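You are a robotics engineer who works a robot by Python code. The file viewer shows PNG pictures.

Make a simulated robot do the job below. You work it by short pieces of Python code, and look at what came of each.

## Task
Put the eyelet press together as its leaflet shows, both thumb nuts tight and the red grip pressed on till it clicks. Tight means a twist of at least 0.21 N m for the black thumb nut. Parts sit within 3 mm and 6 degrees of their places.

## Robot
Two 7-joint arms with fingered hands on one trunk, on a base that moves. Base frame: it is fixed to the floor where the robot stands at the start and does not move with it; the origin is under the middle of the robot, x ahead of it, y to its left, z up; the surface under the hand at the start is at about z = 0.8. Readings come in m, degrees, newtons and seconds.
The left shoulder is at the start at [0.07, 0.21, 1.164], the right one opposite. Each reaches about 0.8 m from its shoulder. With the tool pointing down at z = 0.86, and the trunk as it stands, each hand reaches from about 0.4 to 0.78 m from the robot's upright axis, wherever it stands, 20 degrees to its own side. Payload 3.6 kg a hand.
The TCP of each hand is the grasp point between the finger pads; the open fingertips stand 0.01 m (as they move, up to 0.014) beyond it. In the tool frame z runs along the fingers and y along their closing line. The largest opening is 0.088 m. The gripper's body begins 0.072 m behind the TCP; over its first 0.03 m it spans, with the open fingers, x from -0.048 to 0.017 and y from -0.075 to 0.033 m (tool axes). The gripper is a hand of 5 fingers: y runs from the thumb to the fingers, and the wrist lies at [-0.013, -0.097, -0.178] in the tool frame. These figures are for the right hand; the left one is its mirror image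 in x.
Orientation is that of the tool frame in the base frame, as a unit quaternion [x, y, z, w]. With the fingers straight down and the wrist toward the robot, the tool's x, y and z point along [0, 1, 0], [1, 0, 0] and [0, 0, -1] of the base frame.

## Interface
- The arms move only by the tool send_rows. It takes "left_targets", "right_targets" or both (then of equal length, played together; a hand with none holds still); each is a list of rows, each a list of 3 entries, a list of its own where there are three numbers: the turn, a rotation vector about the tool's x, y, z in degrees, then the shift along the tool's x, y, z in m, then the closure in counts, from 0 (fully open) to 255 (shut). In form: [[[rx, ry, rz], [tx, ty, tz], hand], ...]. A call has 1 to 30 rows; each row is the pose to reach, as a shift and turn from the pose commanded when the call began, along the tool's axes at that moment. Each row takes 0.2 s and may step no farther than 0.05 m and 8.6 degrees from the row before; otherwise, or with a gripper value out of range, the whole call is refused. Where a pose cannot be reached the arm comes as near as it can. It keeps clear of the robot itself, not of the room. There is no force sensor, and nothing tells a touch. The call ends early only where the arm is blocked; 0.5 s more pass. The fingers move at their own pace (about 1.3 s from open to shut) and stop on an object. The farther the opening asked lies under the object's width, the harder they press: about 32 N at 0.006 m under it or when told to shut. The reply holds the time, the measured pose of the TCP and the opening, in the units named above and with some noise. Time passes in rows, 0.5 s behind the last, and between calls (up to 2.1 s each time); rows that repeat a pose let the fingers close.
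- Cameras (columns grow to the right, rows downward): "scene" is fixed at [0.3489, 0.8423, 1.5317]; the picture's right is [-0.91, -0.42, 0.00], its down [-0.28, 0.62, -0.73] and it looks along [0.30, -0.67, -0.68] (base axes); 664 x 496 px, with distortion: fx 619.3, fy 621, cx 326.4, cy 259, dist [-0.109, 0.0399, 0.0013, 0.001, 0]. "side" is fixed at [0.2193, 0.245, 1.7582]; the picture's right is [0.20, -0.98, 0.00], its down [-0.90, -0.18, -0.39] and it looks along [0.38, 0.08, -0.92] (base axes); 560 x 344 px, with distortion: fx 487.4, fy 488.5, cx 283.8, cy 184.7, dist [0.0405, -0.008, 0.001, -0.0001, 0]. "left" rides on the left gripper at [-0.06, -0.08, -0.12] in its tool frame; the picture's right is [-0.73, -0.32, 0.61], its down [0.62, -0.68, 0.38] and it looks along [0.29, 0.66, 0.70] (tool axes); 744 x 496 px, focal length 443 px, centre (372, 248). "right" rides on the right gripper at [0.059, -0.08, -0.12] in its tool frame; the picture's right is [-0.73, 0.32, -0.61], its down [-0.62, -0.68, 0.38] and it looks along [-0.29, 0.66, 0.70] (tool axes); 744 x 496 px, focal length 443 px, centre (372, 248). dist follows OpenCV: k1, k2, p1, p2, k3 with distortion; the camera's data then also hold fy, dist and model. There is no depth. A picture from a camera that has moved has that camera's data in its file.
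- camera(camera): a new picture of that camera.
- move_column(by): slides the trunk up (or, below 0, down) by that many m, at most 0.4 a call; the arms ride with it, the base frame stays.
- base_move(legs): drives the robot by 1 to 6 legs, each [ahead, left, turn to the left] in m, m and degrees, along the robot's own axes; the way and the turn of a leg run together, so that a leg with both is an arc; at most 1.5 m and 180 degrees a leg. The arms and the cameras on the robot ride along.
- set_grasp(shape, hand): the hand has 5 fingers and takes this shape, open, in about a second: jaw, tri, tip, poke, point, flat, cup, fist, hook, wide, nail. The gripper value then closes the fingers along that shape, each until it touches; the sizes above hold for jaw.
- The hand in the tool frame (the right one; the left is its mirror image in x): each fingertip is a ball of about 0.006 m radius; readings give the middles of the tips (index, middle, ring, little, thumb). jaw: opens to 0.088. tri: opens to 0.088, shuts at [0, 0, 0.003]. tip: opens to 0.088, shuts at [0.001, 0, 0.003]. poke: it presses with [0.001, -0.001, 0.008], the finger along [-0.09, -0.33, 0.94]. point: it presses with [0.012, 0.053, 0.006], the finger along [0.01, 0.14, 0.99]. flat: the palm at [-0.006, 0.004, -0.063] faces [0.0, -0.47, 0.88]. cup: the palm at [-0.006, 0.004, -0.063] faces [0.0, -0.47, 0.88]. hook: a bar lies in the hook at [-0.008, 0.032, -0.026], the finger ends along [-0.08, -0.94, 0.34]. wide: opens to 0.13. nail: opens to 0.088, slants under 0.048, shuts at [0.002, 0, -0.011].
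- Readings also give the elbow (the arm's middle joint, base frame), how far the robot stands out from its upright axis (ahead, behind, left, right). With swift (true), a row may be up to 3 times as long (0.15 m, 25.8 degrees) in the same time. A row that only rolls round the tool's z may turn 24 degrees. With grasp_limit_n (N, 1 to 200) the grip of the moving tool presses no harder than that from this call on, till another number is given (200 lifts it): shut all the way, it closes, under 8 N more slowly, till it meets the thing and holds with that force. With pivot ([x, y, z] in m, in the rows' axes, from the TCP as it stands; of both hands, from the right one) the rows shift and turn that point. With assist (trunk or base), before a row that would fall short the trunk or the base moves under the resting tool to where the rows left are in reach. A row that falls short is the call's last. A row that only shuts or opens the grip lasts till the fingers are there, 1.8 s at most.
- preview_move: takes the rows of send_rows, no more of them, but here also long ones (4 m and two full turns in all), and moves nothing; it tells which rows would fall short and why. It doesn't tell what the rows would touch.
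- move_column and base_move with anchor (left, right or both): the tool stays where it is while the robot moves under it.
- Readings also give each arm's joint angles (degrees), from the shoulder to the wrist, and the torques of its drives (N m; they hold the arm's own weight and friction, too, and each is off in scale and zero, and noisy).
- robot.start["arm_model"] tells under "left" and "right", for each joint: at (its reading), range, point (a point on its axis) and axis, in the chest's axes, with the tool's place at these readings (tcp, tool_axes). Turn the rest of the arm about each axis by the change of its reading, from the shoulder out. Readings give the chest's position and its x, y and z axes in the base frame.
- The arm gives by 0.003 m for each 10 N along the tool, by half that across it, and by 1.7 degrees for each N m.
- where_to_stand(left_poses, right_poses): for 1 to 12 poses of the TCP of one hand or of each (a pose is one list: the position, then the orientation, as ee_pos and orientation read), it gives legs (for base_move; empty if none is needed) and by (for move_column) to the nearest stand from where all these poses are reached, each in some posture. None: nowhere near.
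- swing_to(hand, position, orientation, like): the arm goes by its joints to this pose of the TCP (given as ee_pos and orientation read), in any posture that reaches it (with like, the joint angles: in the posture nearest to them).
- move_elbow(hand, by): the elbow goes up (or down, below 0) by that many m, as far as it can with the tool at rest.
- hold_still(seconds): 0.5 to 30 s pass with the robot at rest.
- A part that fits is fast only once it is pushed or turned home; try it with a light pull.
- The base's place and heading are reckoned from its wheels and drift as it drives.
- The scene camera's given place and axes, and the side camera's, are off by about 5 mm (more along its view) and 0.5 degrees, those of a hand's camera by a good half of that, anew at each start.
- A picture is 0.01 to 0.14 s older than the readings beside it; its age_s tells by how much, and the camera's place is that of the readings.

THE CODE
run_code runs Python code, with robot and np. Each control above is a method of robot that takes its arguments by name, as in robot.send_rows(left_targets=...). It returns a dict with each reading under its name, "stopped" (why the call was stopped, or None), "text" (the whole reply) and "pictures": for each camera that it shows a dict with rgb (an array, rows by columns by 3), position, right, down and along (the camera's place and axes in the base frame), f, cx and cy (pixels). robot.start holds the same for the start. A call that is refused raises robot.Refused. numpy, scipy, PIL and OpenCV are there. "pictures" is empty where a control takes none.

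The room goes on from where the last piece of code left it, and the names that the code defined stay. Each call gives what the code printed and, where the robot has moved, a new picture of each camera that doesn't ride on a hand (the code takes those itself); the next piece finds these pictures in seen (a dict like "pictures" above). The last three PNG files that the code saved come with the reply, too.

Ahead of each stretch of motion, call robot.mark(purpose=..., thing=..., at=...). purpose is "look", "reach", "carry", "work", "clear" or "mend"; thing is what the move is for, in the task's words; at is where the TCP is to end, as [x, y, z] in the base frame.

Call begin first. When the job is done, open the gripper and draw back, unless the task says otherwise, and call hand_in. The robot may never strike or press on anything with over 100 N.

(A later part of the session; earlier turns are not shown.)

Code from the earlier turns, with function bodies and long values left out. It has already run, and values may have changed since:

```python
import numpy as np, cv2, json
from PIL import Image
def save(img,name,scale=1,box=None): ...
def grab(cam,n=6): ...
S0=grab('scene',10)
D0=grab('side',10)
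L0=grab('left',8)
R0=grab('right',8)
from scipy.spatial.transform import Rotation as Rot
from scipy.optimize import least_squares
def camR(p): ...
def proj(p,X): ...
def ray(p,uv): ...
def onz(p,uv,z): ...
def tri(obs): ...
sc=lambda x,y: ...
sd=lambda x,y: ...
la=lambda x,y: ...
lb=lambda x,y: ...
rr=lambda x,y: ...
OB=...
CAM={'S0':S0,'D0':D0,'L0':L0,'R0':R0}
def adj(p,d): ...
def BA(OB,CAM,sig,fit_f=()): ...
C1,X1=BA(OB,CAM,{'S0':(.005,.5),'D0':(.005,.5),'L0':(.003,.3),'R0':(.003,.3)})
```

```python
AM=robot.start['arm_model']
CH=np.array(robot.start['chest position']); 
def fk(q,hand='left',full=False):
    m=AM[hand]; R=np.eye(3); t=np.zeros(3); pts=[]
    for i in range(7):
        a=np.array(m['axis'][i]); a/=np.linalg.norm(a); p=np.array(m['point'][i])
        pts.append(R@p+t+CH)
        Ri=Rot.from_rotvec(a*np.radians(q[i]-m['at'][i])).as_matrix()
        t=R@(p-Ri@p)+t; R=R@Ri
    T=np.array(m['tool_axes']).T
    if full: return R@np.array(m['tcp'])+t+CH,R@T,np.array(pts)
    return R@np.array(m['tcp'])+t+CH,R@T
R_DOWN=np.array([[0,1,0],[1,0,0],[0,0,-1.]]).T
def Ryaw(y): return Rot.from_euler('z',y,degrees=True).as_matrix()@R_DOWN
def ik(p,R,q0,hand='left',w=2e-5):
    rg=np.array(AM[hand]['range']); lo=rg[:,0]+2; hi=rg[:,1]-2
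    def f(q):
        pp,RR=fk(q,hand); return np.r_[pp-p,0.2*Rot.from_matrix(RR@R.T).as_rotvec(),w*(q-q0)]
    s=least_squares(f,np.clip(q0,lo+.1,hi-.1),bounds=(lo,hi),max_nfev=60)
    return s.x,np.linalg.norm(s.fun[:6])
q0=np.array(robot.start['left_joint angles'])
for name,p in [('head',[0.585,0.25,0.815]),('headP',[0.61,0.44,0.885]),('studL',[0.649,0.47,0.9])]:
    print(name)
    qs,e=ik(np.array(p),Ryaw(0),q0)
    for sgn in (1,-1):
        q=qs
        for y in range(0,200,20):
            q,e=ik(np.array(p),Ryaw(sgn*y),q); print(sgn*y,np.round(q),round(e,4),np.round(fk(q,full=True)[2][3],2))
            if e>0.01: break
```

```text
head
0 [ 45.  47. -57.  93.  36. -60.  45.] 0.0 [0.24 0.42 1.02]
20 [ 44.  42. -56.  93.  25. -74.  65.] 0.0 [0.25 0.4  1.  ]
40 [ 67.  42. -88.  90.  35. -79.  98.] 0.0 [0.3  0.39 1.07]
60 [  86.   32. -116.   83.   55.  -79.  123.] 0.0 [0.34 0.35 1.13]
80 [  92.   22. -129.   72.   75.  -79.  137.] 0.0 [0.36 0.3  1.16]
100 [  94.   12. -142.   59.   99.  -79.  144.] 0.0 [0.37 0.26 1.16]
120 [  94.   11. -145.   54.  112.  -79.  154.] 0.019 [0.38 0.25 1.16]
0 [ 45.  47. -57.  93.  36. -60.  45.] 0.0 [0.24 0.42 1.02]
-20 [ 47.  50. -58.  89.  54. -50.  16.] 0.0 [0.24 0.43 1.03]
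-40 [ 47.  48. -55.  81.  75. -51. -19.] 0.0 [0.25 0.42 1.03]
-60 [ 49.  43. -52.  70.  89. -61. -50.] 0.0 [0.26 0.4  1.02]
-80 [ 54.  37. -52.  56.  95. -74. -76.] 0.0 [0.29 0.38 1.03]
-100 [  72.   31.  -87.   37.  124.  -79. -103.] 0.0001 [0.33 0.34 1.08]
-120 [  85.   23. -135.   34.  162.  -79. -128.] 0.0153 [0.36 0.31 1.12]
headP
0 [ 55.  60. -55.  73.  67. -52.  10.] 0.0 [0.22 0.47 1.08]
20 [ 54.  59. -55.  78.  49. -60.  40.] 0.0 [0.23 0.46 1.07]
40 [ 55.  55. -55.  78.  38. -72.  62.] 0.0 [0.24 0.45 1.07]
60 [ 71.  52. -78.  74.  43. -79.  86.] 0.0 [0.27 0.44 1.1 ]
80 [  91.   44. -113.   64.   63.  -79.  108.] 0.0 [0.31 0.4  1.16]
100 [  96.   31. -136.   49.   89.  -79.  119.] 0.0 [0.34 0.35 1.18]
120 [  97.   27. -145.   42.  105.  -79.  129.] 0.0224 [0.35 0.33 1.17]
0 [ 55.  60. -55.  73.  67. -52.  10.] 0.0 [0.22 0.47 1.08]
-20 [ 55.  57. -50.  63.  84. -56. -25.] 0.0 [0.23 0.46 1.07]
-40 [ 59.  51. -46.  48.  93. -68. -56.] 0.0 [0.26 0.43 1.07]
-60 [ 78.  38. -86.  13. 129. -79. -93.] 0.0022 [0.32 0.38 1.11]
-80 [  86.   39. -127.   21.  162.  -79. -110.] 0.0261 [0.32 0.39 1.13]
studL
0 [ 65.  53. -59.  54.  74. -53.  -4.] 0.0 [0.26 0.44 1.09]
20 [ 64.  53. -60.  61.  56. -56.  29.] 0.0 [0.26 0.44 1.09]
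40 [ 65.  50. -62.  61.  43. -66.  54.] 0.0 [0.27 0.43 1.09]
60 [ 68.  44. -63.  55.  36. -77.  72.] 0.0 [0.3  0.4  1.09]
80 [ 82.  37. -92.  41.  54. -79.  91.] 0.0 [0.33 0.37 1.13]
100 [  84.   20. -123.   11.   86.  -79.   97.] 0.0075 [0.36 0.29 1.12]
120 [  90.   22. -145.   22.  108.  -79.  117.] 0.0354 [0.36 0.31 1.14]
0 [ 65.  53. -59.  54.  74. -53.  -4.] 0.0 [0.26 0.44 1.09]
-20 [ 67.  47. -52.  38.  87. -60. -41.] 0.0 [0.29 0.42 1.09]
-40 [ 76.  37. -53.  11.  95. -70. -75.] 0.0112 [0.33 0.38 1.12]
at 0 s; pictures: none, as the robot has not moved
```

```python
def yawrange(p,step=10):
    qs,e=ik(np.array(p),Ryaw(20),np.array([55,55,-55,78,45,-60,40.])); out=[]
    for sgn in (-1,1):
        q=qs; last=20
        for y in range(step,200,step):
            q,e=ik(np.array(p),Ryaw(20+sgn*y),q)
            if e>0.001 or q[3]<20 or abs(q[2])>140: break
            last=20+sgn*y
        out.append(last)
    return out
for d in [(0,0,0),(0,0,-.08),(0,0,.06),(.08,0,0),(0.08,0.1,0),(0.08,0.1,0.08),(0,0.15,0),(0,0.15,0.06)]:
    print(d,[yawrange(np.array(p)-d) for p in ([0.585,0.25,0.815],[0.61,0.44,0.885],[0.649,0.47,0.9],[0.649,0.41,0.9])])
print(tri([(C1['S0'],np.array([376,44.])),(C1['D0'],np.array([489,106.]))]))
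print(tri([(C1['S0'],np.array([361,213.])),(C1['D0'],np.array([438,222.]))]))
for uv in [(0,275),(140,432),(281,241),(189,95)]: print(uv,onz(C1['S0'],np.array(uv),0.8))
print('leaflet corner',tri([(C1['S0'],np.array([140,430.])),(C1['D0'],np.array([206,106.5])),(C1['L0'],np.array([359,219.]))]))
print('leaflet 1',tri([(C1['S0'],np.array([281,241.])),(C1['D0'],np.array([390.5,138.5])),(C1['R0'],np.array([164,134.]))]))
print('leaflet 5/6',tri([(C1['S0'],np.array([108.5,275.])),(C1['D0'],np.array([258,35.])),(C1['L0'],np.array([324,72.5]))]))
```

```text
(0, 0, 0) [[-100, 90], [-50, 100], [-20, 90], [-40, 90]]
(0, 0, -0.08) [[-100, 80], [-60, 80], [-30, 90], [-50, 80]]
(0, 0, 0.06) [[-90, 100], [-40, 110], [-20, 80], [-40, 90]]
(0.08, 0, 0) [[-140, 90], [-80, 90], [-60, 100], [-80, 90]]
(0.08, 0.1, 0) [[-150, 90], [-110, 80], [-90, 90], [-100, 80]]
(0.08, 0.1, 0.08) [[-150, 100], [-110, 100], [-90, 100], [-100, 100]]
(0, 0.15, 0) [[-110, 80], [-90, 90], [-60, 90], [-80, 80]]
(0, 0.15, 0.06) [[-100, 80], [-80, 90], [-60, 90], [-70, 90]]
(array([0.6436, 0.0444, 1.1591]), [array([-1.3, -1.2]), array([-0.4,  1.8])])
(array([0.6378, 0.0087, 0.8002]), [array([15.8,  8.9]), array([  2.1, -16. ])])
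(0, 275) [1.1863 0.4069 0.8   ]
(140, 432) [0.7695 0.5518 0.8   ]
(281, 241) [0.775  0.1279 0.8   ]
(189, 95) [ 1.2381 -0.2613  0.8   ]
leaflet corner (array([0.77  , 0.5502, 0.8035]), [array([-0.2, -0.4]), array([-0.2, -0. ]), array([0.3, 0.2])])
leaflet 1 (array([0.7743, 0.1287, 0.8006]), [array([0.1, 0.1]), array([-0.1,  0.2]), array([ 0.6, -0.5])])
leaflet 5/6 (array([0.8624, 0.4403, 0.961 ]), [array([-0.5, -0.1]), array([0.2, 0.6]), array([-0.4, -0.2])])
at 0 s; pictures: none, as the robot has not moved
```

```python
CAMT=np.array([-0.06,-0.08,-0.12])
ps=[robot.camera(camera='left') for i in range(6)]
print(ps[0].keys())
print(np.array([p['pictures']['left']['position'] for p in ps]))
print(np.array([p['pictures']['left']['along'] for p in ps]))
robot.mark(purpose='reach',thing='brass die',at=[0.691,0.290,0.823])
r=robot.set_grasp(shape='tri',hand='left'); print(r['text'])
Lx=grab('left',2); save(Lx['rgb'],'a.png',1.5)
Sx=grab('scene',4); save(Sx['rgb'],'b.png',4,(400,150,664,370))
```

```text
dict_keys(['stopped', 'text', 'taken', 'pictures'])
[[0.29   0.3718 1.245 ]
 [0.29   0.3718 1.245 ]
 [0.29   0.3718 1.245 ]
 [0.29   0.3718 1.245 ]
 [0.29   0.3718 1.245 ]
 [0.29   0.3718 1.245 ]]
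[[ 0.6567  0.2901 -0.6961]
 [ 0.6567  0.2901 -0.6961]
 [ 0.6567  0.2901 -0.6961]
 [ 0.6567  0.2901 -0.6961]
 [ 0.6567  0.2901 -0.6961]
 [ 0.6567  0.2901 -0.6961]]
clock: 0.9
left_ee_pos: [0.3694, 0.4331, 1.126]
left_orientation: [0.707, 0.707, -0.002, 0.0]
left_gripper_width: 0.0862
left_shape: tri
left_fingertips: [[-0.0071, 0.049, 0.002], [0.0071, 0.0497, 0.0027], [0.0214, -0.0064, -0.0417], [0.0311, -0.0071, -0.0471], [-0.0008, -0.0494, 0.0015]]
left_joint angles: [41.8, 125.3, -33.0, 122.6, 111.4, -51.3, 12.8]
left_joint torques: [1.46, 7.47, 5.34, -2.65, -0.1, 0.45, 0.11]
left_elbow: [-0.0199, 0.4724, 1.3033]
right_ee_pos: [0.5736, -0.018, 1.0475]
right_orientation: [0.708, 0.707, -0.002, -0.001]
right_gripper_width: 0.0875
right_shape: jaw
right_fingertips: [[0.0042, 0.0492, 0.0017], [-0.0097, 0.0496, 0.0028], [-0.0232, 0.0505, 0.0002], [-0.0357, 0.0485, -0.0164], [-0.0002, -0.0502, 0.0007]]
right_joint angles: [99.9, 22.5, -91.4, 95.1, 63.8, -81.0, 75.1]
right_joint torques: [19.39, 0.69, 5.89, -0.36, -0.41, 0.16, -0.02]
right_elbow: [0.36, -0.3013, 1.2129]
trunk travel left (down, up): [-0.7, 0.24]
robot x, y, heading: [-0.0023, 0.0001, -0.1]
stands out: [0.637, 0.267, 0.541, 0.358]
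chest position: [0.0026, 0.002, 1.1636]
chest axes: [[1.0, 0.0, -0.0021], [0.0, 1.0, -0.0014], [0.0021, 0.0014, 1.0]]
at 1 s; pictures: scene, side, a.png, b.png
```

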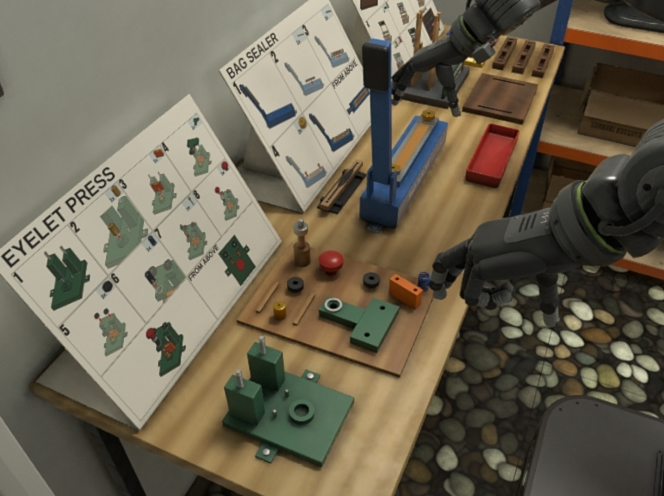

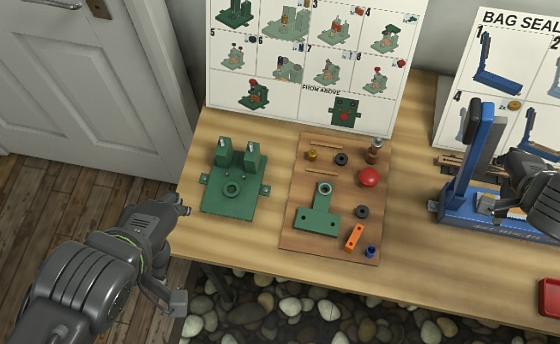

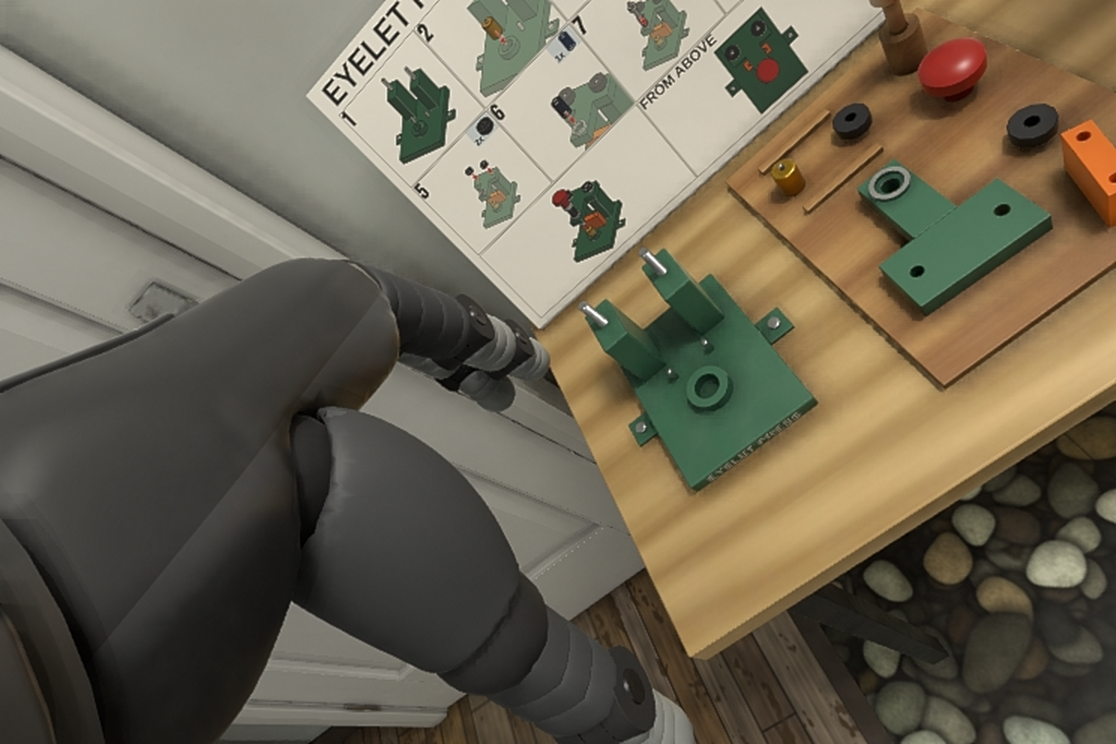

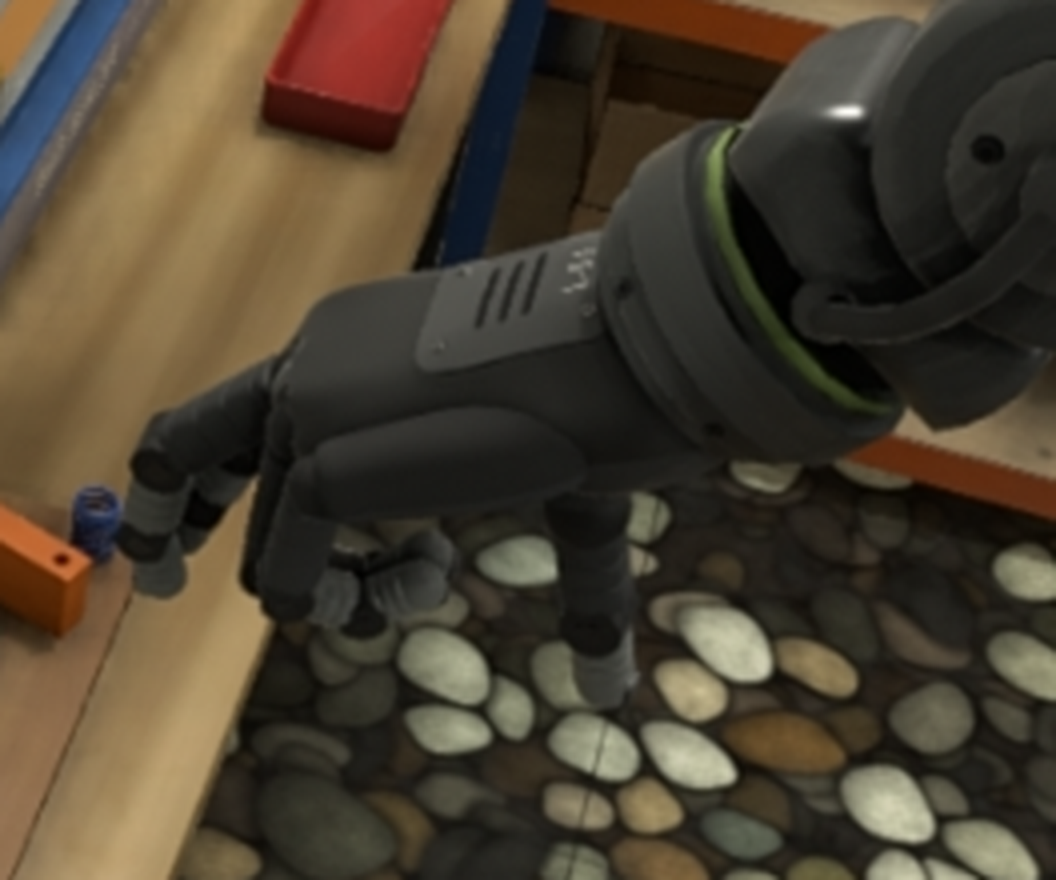

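```python
ST={'p':np.array([0.3692,0.4330,1.1259]),'R':Ryaw(0),'g':0,'r':r}
def meas(r=None):
    r=r or ST['r']; return np.array(r['left_ee_pos']),Rot.from_quat(r['left_orientation']).as_matrix()
def yawof(R): return np.degrees(np.arctan2(R[1,1],R[0,1]))
def G(w): return int(round(np.clip(255*(1-w/0.088),0,255)))
def mkrows(poses):
    return [[np.degrees(Rot.from_matrix(ST['R'].T@R).as_rotvec()).tolist(),(ST['R'].T@(np.array(p)-ST['p'])).tolist(),int(g)] for p,R,g in poses]
def show(r):
    p,R=meas(r)
    print('t',r['clock'],'stop',r['stopped'],'pos',p,'err mm',np.round((p-ST['p'])*1000,1),'rot err',np.round(np.degrees(Rot.from_matrix(R@ST['R'].T).as_rotvec()),2),'yaw',round(yawof(R),1),'w',r['left_gripper_width'])
    print('  tips',np.array(r['left_fingertips'])[[0,1,4]].tolist(),'q',r['left_joint angles'],'tq',r['left_joint torques'])
LOG=[]
def send(poses,quiet=False,**kw):
    r=robot.send_rows(left_targets=mkrows(poses),**kw)
    ST['r']=r; ST['p']=np.array(poses[-1][0],float); ST['R']=poses[-1][1]; ST['g']=poses[-1][2]
    LOG.append((ST['p'].copy(),ST['R'].copy(),r))
    if not quiet: show(r)
    if r['stopped']: print('STOPPED',r['text'])
    return r
def path(wps,v=0.035,w=7.5,ease=True,nmin=1,smooth=0.0):
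    """wps: list of (p,R,g); rows along the polyline with rounded corners"""
    P=[ST['p']]+[np.array(x[0],float) for x in wps]; RR=[ST['R']]+[x[1] for x in wps]; GG=[ST['g']]+[x[2] for x in wps]
    dp=[];dr=[];dg=[];ds=[0.]
    rv=[Rot.from_matrix(RR[i+1]@RR[i].T).as_rotvec() for i in range(len(wps))]
    seg=[max(np.linalg.norm(P[i+1]-P[i])/(wps[i][3] if len(wps[i])>3 else v),np.degrees(np.linalg.norm(rv[i]))/w,1e-3) for i in range(len(wps))]
    cum=np.r_[0,np.cumsum(seg)]; T=cum[-1]
    n=max(int(np.ceil(T+(1 if ease and T>2 else 0))),nmin)
    wt=np.ones(n)
    if ease and n>3: wt[0]=wt[-1]=0.5
    ss=np.cumsum(wt)/wt.sum()*T
    def at(s):
        s=np.clip(s,0,T); i=min(np.searchsorted(cum,s,side='right')-1,len(seg)-1); u=(s-cum[i])/seg[i]
        return P[i]+u*(P[i+1]-P[i]),Rot.from_rotvec(rv[i]*u).as_matrix()@RR[i],int(round(GG[i]+u*(GG[i+1]-GG[i])))
    out=[]
    for s in ss:
        p,R,g=at(s); h=min(smooth,s,T-s)
        if h>0: p=np.mean([at(s+d)[0] for d in np.linspace(-h,h,7)],0)
        out.append((p,R,g))
    out[-1]=(P[-1],RR[-1],GG[-1])
    return out
def go(wps,v=0.035,w=7.5,nmin=1,smooth=0.0,**kw):
    rows=path(wps,v,w,nmin=nmin,smooth=smooth)
    assert len(rows)<=30,len(rows)
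    return send(rows,**kw)
PIC={}
def snap(name,cams=('left',),n=4):
    for c in cams:
        p=grab(c,n); p['tcp']=meas(); p['cmd']=(ST['p'].copy(),ST['R'].copy()); p['cam']=c
        PIC[name+{'left':'','scene':'s','side':'d','right':'r'}[c]]=p
go([([0.562,0.350,0.972],Ryaw(0),G(0.05))])
snap('A')
save(PIC['A']['rgb'],'a.png',2)
```

```text
t 3.5 stop None pos [0.5608 0.3475 0.9746] err mm [-1.2 -2.5  2.6] rot err [-0.16  0.16  0.  ] yaw -0.0 w 0.0501
  tips [[-0.0078, 0.0311, 0.0038], [0.0076, 0.0316, 0.0032], [-0.0004, -0.0308, 0.0011]] q [-41.5, 127.3, 20.1, 102.8, 81.3, -29.4, 50.5] tq [10.36, 6.91, 5.1, -2.27, -0.25, 0.37, 0.13]
at 3 s; pictures: scene, side, a.png
```

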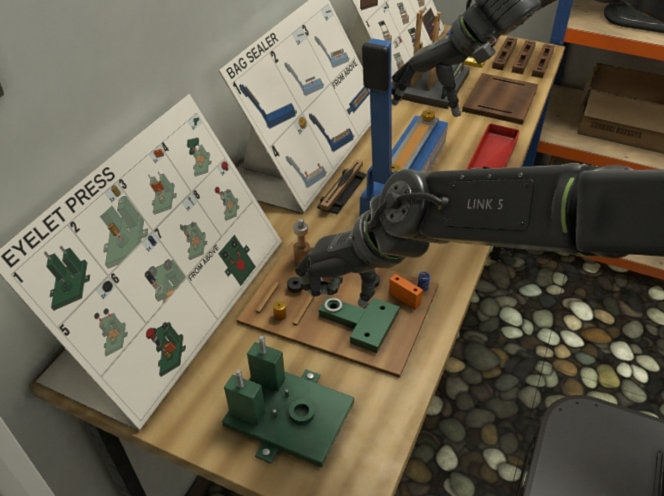

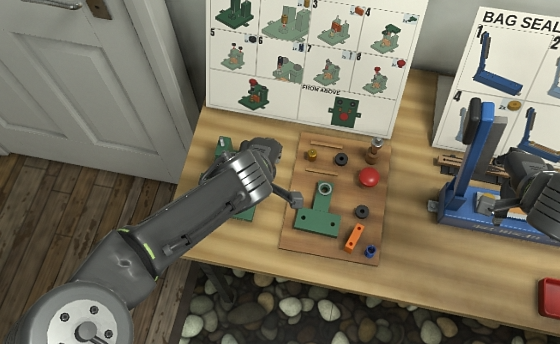

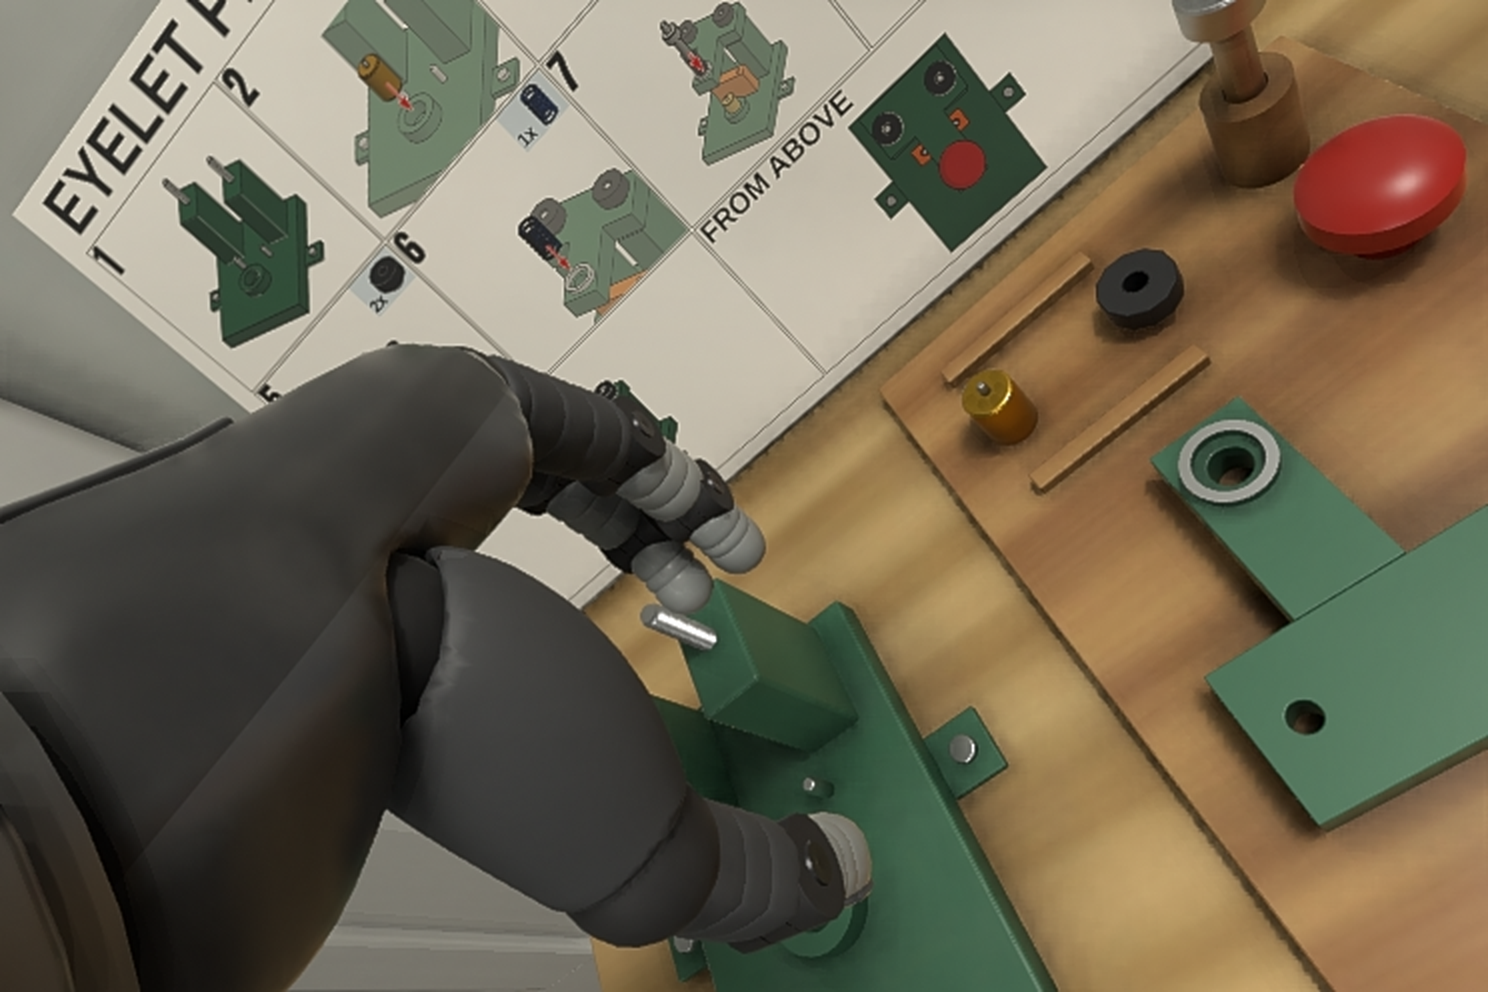

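```python
p0,R0_=meas(robot.start)
pl=robot.start['pictures']['left']
RC=(camR(pl)@Ryaw(0))  # rows: cam axes in tool
print(RC, Ryaw(0).T@(pl['position']-p0))
print(ST['r']['text'])
pa=PIC['A']; print(pa['position'], camR(pa)@Ryaw(0))
print(pa['position']-meas()[1]@CAMT)
q=robot.camera(camera='left')['pictures']['left']; print(q['position'],q['age_s'])
def crop(p,name,box,s=6,pts=None,grid=True):
    im=Image.fromarray(np.clip(p['rgb'],0,255).astype(np.uint8)).crop(box)
    im=np.array(im.resize((int(im.width*s),int(im.height*s)),Image.BICUBIC))
    if pts is not None:
        for uv in pts:
            x,y=(uv[0]-box[0])*s,(uv[1]-box[1])*s
            if np.isfinite(x) and abs(x)<1e4 and abs(y)<1e4: cv2.circle(im,(int(x*8-4),int(y*8-4)),10,(255,0,255),-1,cv2.LINE_AA,3)
    Image.fromarray(im).save(name)
crop(pa,'a.png',(430,0,744,260),4.5)
crop(pa,'b.png',(300,250,744,496),3.3)
```

```text
[[-0.7261 -0.3229  0.6071]
 [ 0.6234 -0.6816  0.3831]
 [ 0.2901  0.6567  0.6962]] [-0.0611 -0.0791 -0.1192]
clock: 3.5
left_ee_pos: [0.5608, 0.3475, 0.9746]
left_orientation: [0.707, 0.707, -0.002, 0.0]
left_gripper_width: 0.0501
left_shape: tri
left_fingertips: [[-0.0078, 0.0311, 0.0038], [0.0076, 0.0316, 0.0032], [0.0215, -0.0066, -0.0463], [0.0311, -0.0066, -0.0518], [-0.0004, -0.0308, 0.0011]]
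left_joint angles: [-41.5, 127.3, 20.1, 102.8, 81.3, -29.4, 50.5]
left_joint torques: [10.36, 6.91, 5.1, -2.27, -0.25, 0.37, 0.13]
left_elbow: [0.2166, 0.4476, 1.2933]
right_ee_pos: [0.5733, -0.017, 1.048]
right_orientation: [0.708, 0.707, -0.002, 0.0]
right_gripper_width: 0.0875
right_shape: jaw
right_fingertips: [[0.0042, 0.0492, 0.0017], [-0.0097, 0.0496, 0.0028], [-0.0232, 0.0505, 0.0002], [-0.0357, 0.0485, -0.0164], [-0.0002, -0.0502, 0.0007]]
right_joint angles: [100.0, 22.5, -91.4, 95.4, 63.8, -81.2, 75.2]
right_joint torques: [18.96, 0.68, 5.98, -0.55, -0.39, 0.2, -0.03]
right_elbow: [0.36, -0.3013, 1.2129]
left joints allow a turn about the tool's z of: [0.0, -80.0]
trunk travel left (down, up): [-0.7, 0.24]
robot x, y, heading: [-0.0023, 0.0001, -0.1]
stands out: [0.637, 0.267, 0.526, 0.359]
chest position: [0.0029, 0.0012, 1.1642]
chest axes: [[1.0, 0.0, -0.003], [0.0, 1.0, -0.0011], [0.003, 0.0011, 1.0]]
[0.4825 0.2878 1.0926] [[-0.7274 -0.3236  0.6051]
 [ 0.6223 -0.6827  0.3829]
 [ 0.2892  0.6551  0.698 ]]
[0.5622 0.3475 0.9722]
[0.4825 0.2878 1.0926] 0.039
at 3 s; pictures: a.png, b.png
```

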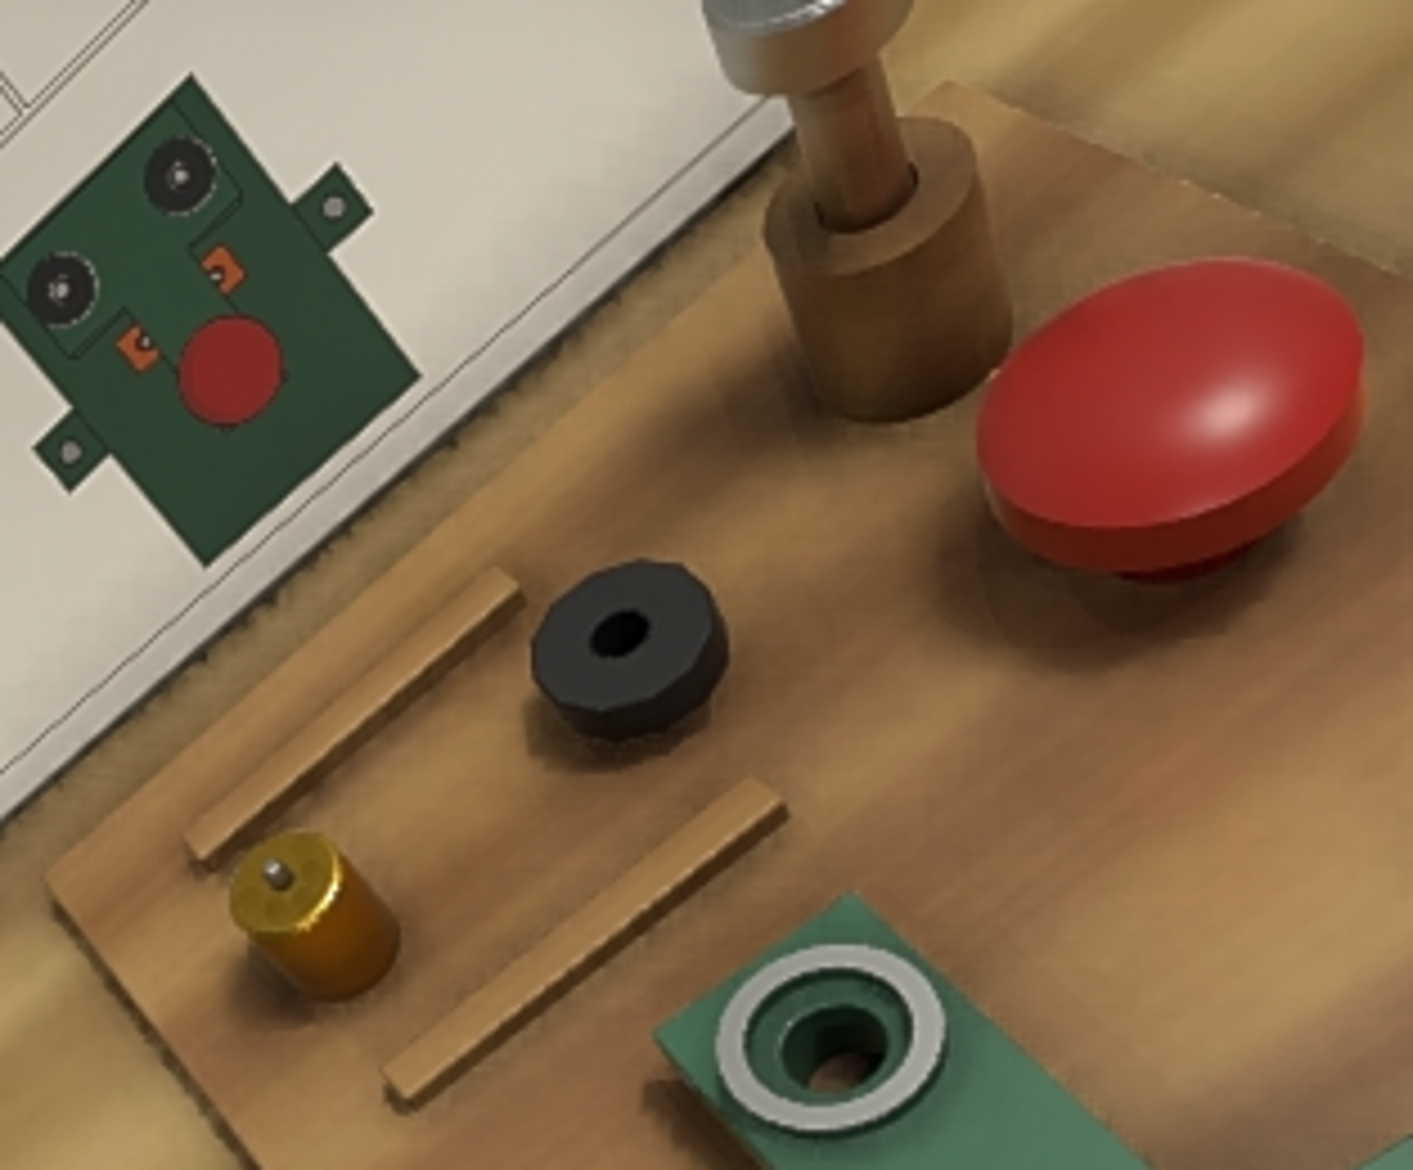

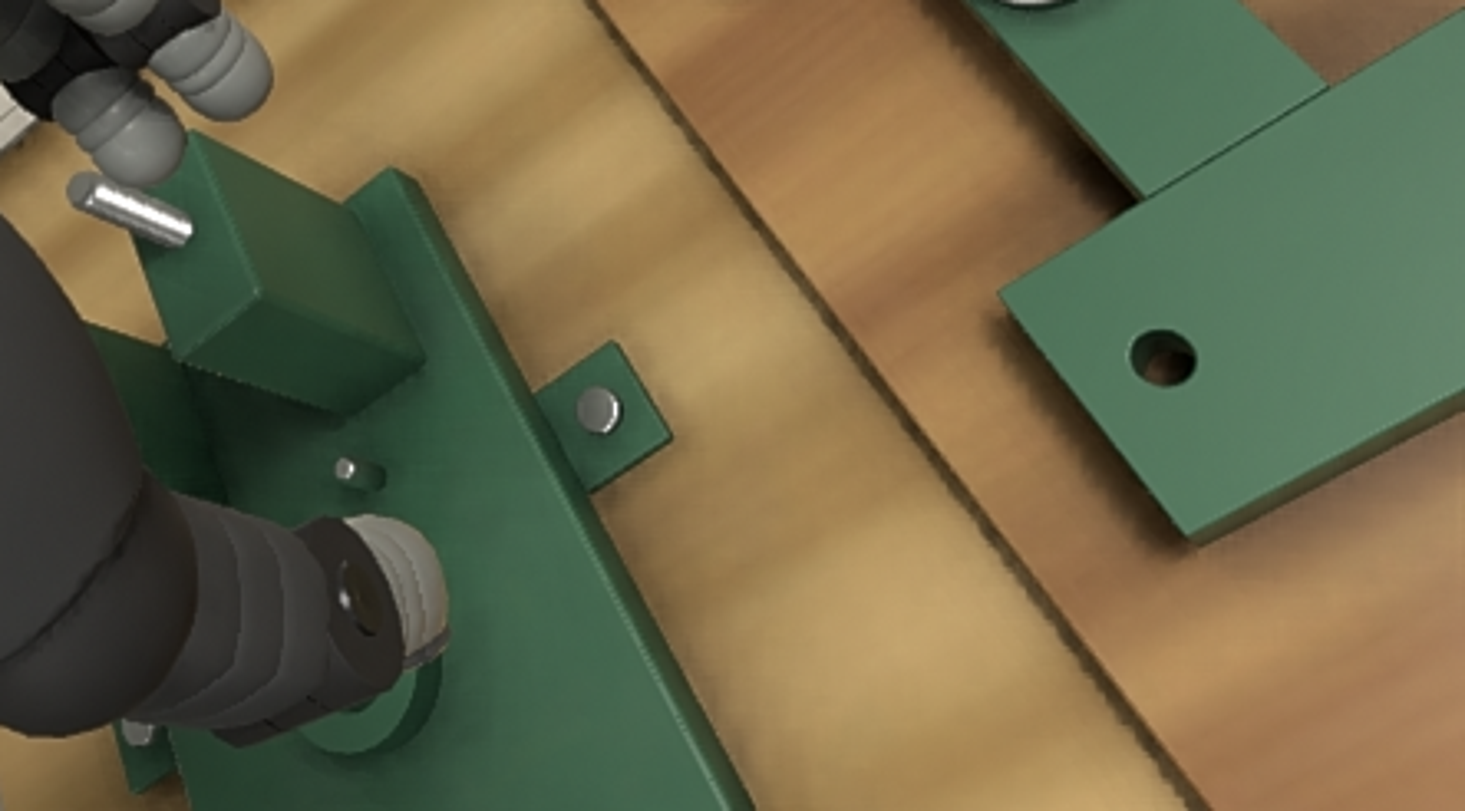

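```python
def prev(poses):
    r=robot.preview_move(left_targets=mkrows([(p,R,ST['g']) for p,R in poses])); print(r['text']); return r
_=prev([([0.691,0.29,0.87],Ryaw(0)),([0.691,0.29,0.82],Ryaw(0)),([0.691,0.29,0.87],Ryaw(0)),([0.579,0.439,0.87],Ryaw(0)),([0.579,0.439,0.82],Ryaw(0))])
print(_.keys())
_=prev([([0.585,0.25,0.87],Ryaw(-45)),([0.585,0.25,0.87],Ryaw(-90)),([0.585,0.25,0.812],Ryaw(-90)),([0.585,0.25,0.9],Ryaw(-90)),([0.6,0.35,0.93],Ryaw(0)),([0.61,0.44,0.93],Ryaw(90)),([0.61,0.44,0.88],Ryaw(90))])
_=prev([([0.649,0.47,0.9],Ryaw(0))]+[([0.649,0.47,0.9],Ryaw(y)) for y in (30,60,70,80,90,100,110)])
_=prev([([0.649,0.47,0.9],Ryaw(0))]+[([0.649,0.47,0.9],Ryaw(y)) for y in (-10,-20,-30,-40,-50)])
```

```text
left hand would fall short: row 1, 2, 3, 4, 5 (row 1: joint 1, 2 at its end (1 is at the shoulder); short by 0.048 m and 0.0 degrees; another posture of the arm reaches the last pose; with assist the robot looks for a place from which the rows are in reach)
left fingertips at the last pose, as now bent (base frame): [[0.609, 0.431, 0.817], [0.61, 0.446, 0.818], [0.572, 0.459, 0.867], [0.571, 0.469, 0.873], [0.547, 0.438, 0.819]]
dict_keys(['stopped', 'text', 'left hand would fall short', 'left fingertips at the last pose, as now bent (base frame)', 'pictures'])
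left hand would fall short: row 1, 2, 3, 4, 5, 6, 7 (row 1: joint 1, 5 at its end (1 is at the shoulder); short by 0.005 m and 1.0 degrees; another posture of the arm reaches the last pose; with assist the robot looks for a place from which the rows are in reach)
left fingertips at the last pose, as now bent (base frame): [[0.616, 0.47, 0.877], [0.601, 0.471, 0.878], [0.588, 0.433, 0.927], [0.578, 0.432, 0.933], [0.609, 0.408, 0.879]]
left hand would fall short: row 1, 2, 3, 4, 5, 6, 7, 8 (row 1: joint 1, 5 at its end (1 is at the shoulder); short by 0.015 m and 0.0 degrees; no clear posture reaches the last pose from here; it does with the base 0.1 m ahead and 0.0 to the left; it does with the tool turned by [10.0, -28.0, 0.0] degrees about the base axes; with assist the robot looks for a place from which the rows are in reach)
left fingertips at the last pose, as now bent (base frame): [[0.644, 0.5, 0.897], [0.63, 0.496, 0.898], [0.63, 0.456, 0.947], [0.621, 0.452, 0.953], [0.659, 0.44, 0.899]]
left hand would fall short: row 1, 2, 3, 4, 5, 6 (row 1: joint 1, 5 at its end (1 is at the shoulder); short by 0.015 m and 0.0 degrees; no clear posture reaches the last pose from here; it does with the base 0.1 m ahead and 0.0 to the left; it does with the tool turned by [19.0, -23.0, 0.0] degrees about the base axes; with assist the robot looks for a place from which the rows are in reach)
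left fingertips at the last pose, as now bent (base frame): [[0.663, 0.441, 0.897], [0.675, 0.449, 0.898], [0.66, 0.487, 0.947], [0.667, 0.494, 0.953], [0.628, 0.493, 0.899]]
at 3 s; pictures: scene, side
```

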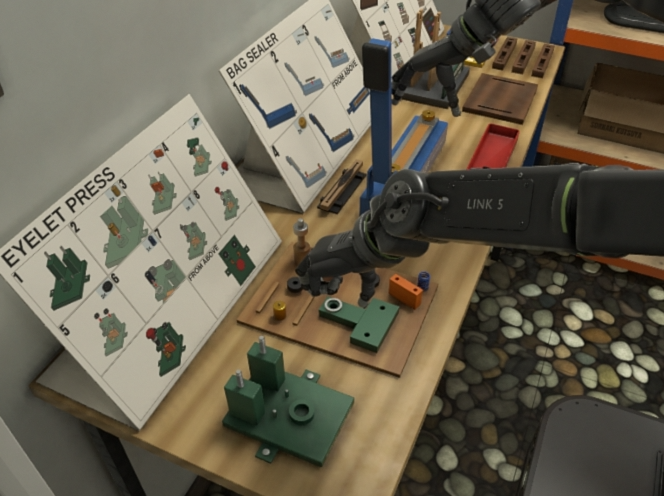

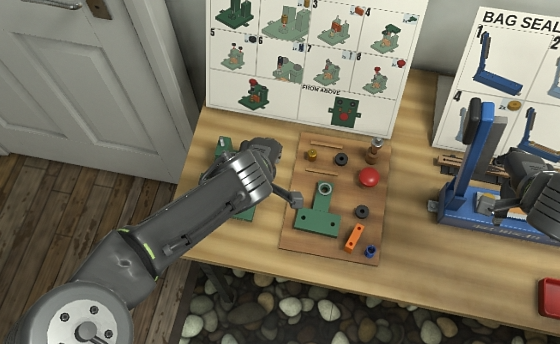

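```python
qa=np.array(ST['r']['left_joint angles']); print(fk(qa)[0])
for tgt,yw in [([0.66,0.30,0.93],0),([0.62,0.32,0.96],0),([0.68,0.29,0.90],0)]:
  for like in ([60,50,-58,75,50,-55,30.],[70,60,-75,75,65,-55,30.]):
    qb,e=ik(np.array(tgt),Ryaw(yw),np.array(like)); print(tgt,np.round(qb),e)
    for u in np.linspace(0,1,7):
        p,R,pts=fk(qa+u*(qb-qa),full=True); print('   ',np.round(p,3),'z',np.round(R[:,2],2),'elb',np.round(pts[3],2))
```

```text
[0.5589 0.3471 0.977 ]
[0.66, 0.3, 0.93] [ 65.  45. -59.  76.  54. -64.  28.] 2.0476572982162397e-06
    [0.559 0.347 0.977] z [ 0.  0. -1.] elb [0.22 0.45 1.29]
    [0.536 0.486 1.009] z [ 0.09  0.06 -0.99] elb [0.15 0.49 1.27]
    [0.5   0.561 0.984] z [ 0.1   0.02 -1.  ] elb [0.1  0.51 1.21]
    [0.496 0.564 0.928] z [ 0.07 -0.07 -0.99] elb [0.1  0.52 1.14]
    [0.535 0.505 0.883] z [ 0.03 -0.14 -0.99] elb [0.14 0.5  1.08]
    [0.599 0.408 0.881] z [-0.01 -0.14 -0.99] elb [0.21 0.46 1.06]
    [0.66 0.3  0.93] z [ 0. -0. -1.] elb [0.29 0.41 1.08]
[0.66, 0.3, 0.93] [ 75.  48. -76.  76.  61. -58.  32.] 1.9132139796976237e-06
    [0.559 0.347 0.977] z [ 0.  0. -1.] elb [0.22 0.45 1.29]
    [0.531 0.49  1.006] z [ 0.08  0.04 -1.  ] elb [0.14 0.49 1.27]
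    [0.494 0.562 0.976] z [ 0.1  -0.02 -1.  ] elb [0.1  0.51 1.22]
    [0.492 0.557 0.916] z [ 0.08 -0.13 -0.99] elb [0.1  0.52 1.15]
    [0.535 0.49  0.873] z [ 0.03 -0.21 -0.98] elb [0.15 0.5  1.09]
    [0.599 0.394 0.876] z [-0.02 -0.18 -0.98] elb [0.22 0.47 1.08]
    [0.66 0.3  0.93] z [ 0. -0. -1.] elb [0.29 0.42 1.11]
[0.62, 0.32, 0.96] [ 64.  54. -57.  88.  57. -68.  30.] 2.358801300482146e-06
    [0.559 0.347 0.977] z [ 0.  0. -1.] elb [0.22 0.45 1.29]
    [0.533 0.47  1.009] z [ 0.07  0.06 -1.  ] elb [0.15 0.49 1.28]
    [0.5   0.536 0.995] z [ 0.07  0.03 -1.  ] elb [0.11 0.51 1.23]
    [0.492 0.541 0.955] z [ 0.05 -0.04 -1.  ] elb [0.1  0.52 1.16]
    [0.519 0.494 0.921] z [ 0.02 -0.11 -0.99] elb [0.13 0.51 1.11]
    [0.569 0.413 0.92 ] z [-0.01 -0.11 -0.99] elb [0.19 0.48 1.08]
    [0.62 0.32 0.96] z [ 0. -0. -1.] elb [0.26 0.44 1.09]
[0.62, 0.32, 0.96] [ 75.  57. -74.  88.  62. -62.  34.] 3.149781438129256e-06
    [0.559 0.347 0.977] z [ 0.  0. -1.] elb [0.22 0.45 1.29]
    [0.53  0.475 1.009] z [ 0.07  0.05 -1.  ] elb [0.15 0.49 1.28]
    [0.493 0.54  0.991] z [ 0.08  0.   -1.  ] elb [0.1  0.51 1.23]
    [0.487 0.538 0.946] z [ 0.06 -0.09 -0.99] elb [0.1  0.52 1.17]
    [0.519 0.484 0.913] z [ 0.03 -0.17 -0.99] elb [0.13 0.51 1.12]
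    [0.57  0.402 0.916] z [-0.01 -0.15 -0.99] elb [0.19 0.49 1.1 ]
    [0.62 0.32 0.96] z [-0. -0. -1.] elb [0.26 0.45 1.12]
[0.68, 0.29, 0.9] [ 64.  40. -60.  68.  52. -60.  26.] 3.6978878965838974e-06
    [0.559 0.347 0.977] z [ 0.  0. -1.] elb [0.22 0.45 1.29]
    [0.537 0.496 1.007] z [ 0.1   0.05 -0.99] elb [0.15 0.49 1.26]
    [0.5   0.577 0.975] z [ 0.11  0.02 -0.99] elb [0.1  0.51 1.2 ]
    [0.497 0.579 0.907] z [ 0.09 -0.08 -0.99] elb [0.11 0.51 1.13]
    [0.541 0.513 0.853] z [ 0.03 -0.16 -0.99] elb [0.15 0.49 1.07]
    [0.612 0.406 0.848] z [-0.02 -0.15 -0.99] elb [0.23 0.45 1.05]
    [0.68 0.29 0.9 ] z [ 0. -0. -1.] elb [0.3  0.39 1.07]
[0.68, 0.29, 0.9] [ 73.  42. -77.  68.  60. -54.  31.] 2.9794393815518045e-06
    [0.559 0.347 0.977] z [ 0.  0. -1.] elb [0.22 0.45 1.29]
    [0.532 0.5   1.003] z [ 0.09  0.03 -1.  ] elb [0.14 0.49 1.27]
    [0.493 0.577 0.964] z [ 0.11 -0.03 -0.99] elb [0.1  0.51 1.21]
    [0.493 0.569 0.893] z [ 0.08 -0.14 -0.99] elb [0.11 0.52 1.13]
    [0.54  0.495 0.841] z [ 0.03 -0.23 -0.97] elb [0.16 0.49 1.08]
    [0.612 0.39  0.842] z [-0.03 -0.19 -0.98] elb [0.23 0.45 1.06]
    [0.68 0.29 0.9 ] z [ 0. -0. -1.] elb [0.31 0.4  1.1 ]
at 3 s; pictures: none, as the robot has not moved
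```

```python
tgt=np.array([0.63,0.32,1.0])
qb,e=ik(tgt,Ryaw(0),np.array([72,58,-68,85,60,-62,32.])); print(np.round(qb),e)
for u in np.linspace(0,1,7):
    p,R,pts=fk(qa+u*(qb-qa),full=True); print('   ',np.round(p,3),'z',np.round(R[:,2],2),'elb',np.round(pts[3],2))
r=robot.swing_to(hand='left',position=tgt.tolist(),orientation=Rot.from_matrix(Ryaw(0)).as_quat().tolist(),like=qb.tolist())
ST.update(p=tgt,R=Ryaw(0),r=r); print(r['text'])
snap('B'); save(PIC['B']['rgb'],'a.png',2); print(PIC['B']['position'],camR(PIC['B'])@Ryaw(0))
```

```text
[ 76.  54. -67.  85.  63. -68.  30.] 1.5498270025145313e-06
    [0.559 0.347 0.977] z [ 0.  0. -1.] elb [0.22 0.45 1.29]
    [0.532 0.477 1.015] z [ 0.07  0.05 -1.  ] elb [0.15 0.49 1.28]
    [0.497 0.544 1.002] z [ 0.09  0.01 -1.  ] elb [0.1  0.51 1.23]
    [0.493 0.544 0.962] z [ 0.07 -0.09 -0.99] elb [0.1  0.52 1.17]
    [0.528 0.49  0.934] z [ 0.03 -0.17 -0.99] elb [0.14 0.51 1.12]
    [0.581 0.406 0.945] z [-0.01 -0.15 -0.99] elb [0.2  0.48 1.1 ]
    [0.63 0.32 1.  ] z [ 0. -0. -1.] elb [0.27 0.44 1.13]
clock: 7.6
left_ee_pos: [0.6305, 0.3197, 1.0005]
left_orientation: [0.707, 0.708, -0.002, 0.001]
left_gripper_width: 0.0501
left_shape: tri
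left_fingertips: [[-0.0078, 0.0311, 0.0038], [0.0077, 0.0312, 0.0027], [0.0215, -0.0066, -0.0463], [0.0311, -0.0066, -0.0518], [-0.0004, -0.0308, 0.0011]]
left_joint angles: [76.4, 55.1, -67.5, 86.6, 63.0, -68.2, 31.2]
left_joint torques: [13.43, 2.36, 6.22, 1.47, -0.24, 0.31, 0.13]
left_elbow: [0.2656, 0.4508, 1.1294]
right_ee_pos: [0.5736, -0.0171, 1.0478]
right_orientation: [0.708, 0.707, -0.002, -0.001]
right_gripper_width: 0.0875
right_shape: jaw
right_fingertips: [[0.0042, 0.0492, 0.0017], [-0.0097, 0.0496, 0.0028], [-0.0232, 0.0505, 0.0002], [-0.0357, 0.0485, -0.0164], [-0.0002, -0.0502, 0.0007]]
right_joint angles: [100.1, 22.5, -91.7, 95.5, 63.8, -80.9, 75.5]
right_joint torques: [19.7, 0.76, 5.82, -0.4, -0.4, 0.13, -0.01]
right_elbow: [0.3623, -0.3021, 1.2155]
trunk travel left (down, up): [-0.7, 0.24]
robot x, y, heading: [-0.0023, 0.0001, -0.1]
stands out: [0.688, 0.267, 0.519, 0.359]
chest position: [0.0043, 0.0012, 1.165]
chest axes: [[1.0, 0.0, -0.0033], [0.0, 1.0, -0.001], [0.0033, 0.001, 1.0]]
[0.5527 0.2611 1.1184] [[-0.7289 -0.3208  0.6048]
 [ 0.6212 -0.6811  0.3875]
 [ 0.2876  0.6582  0.6958]]
at 8 s; pictures: scene, side, a.png
```

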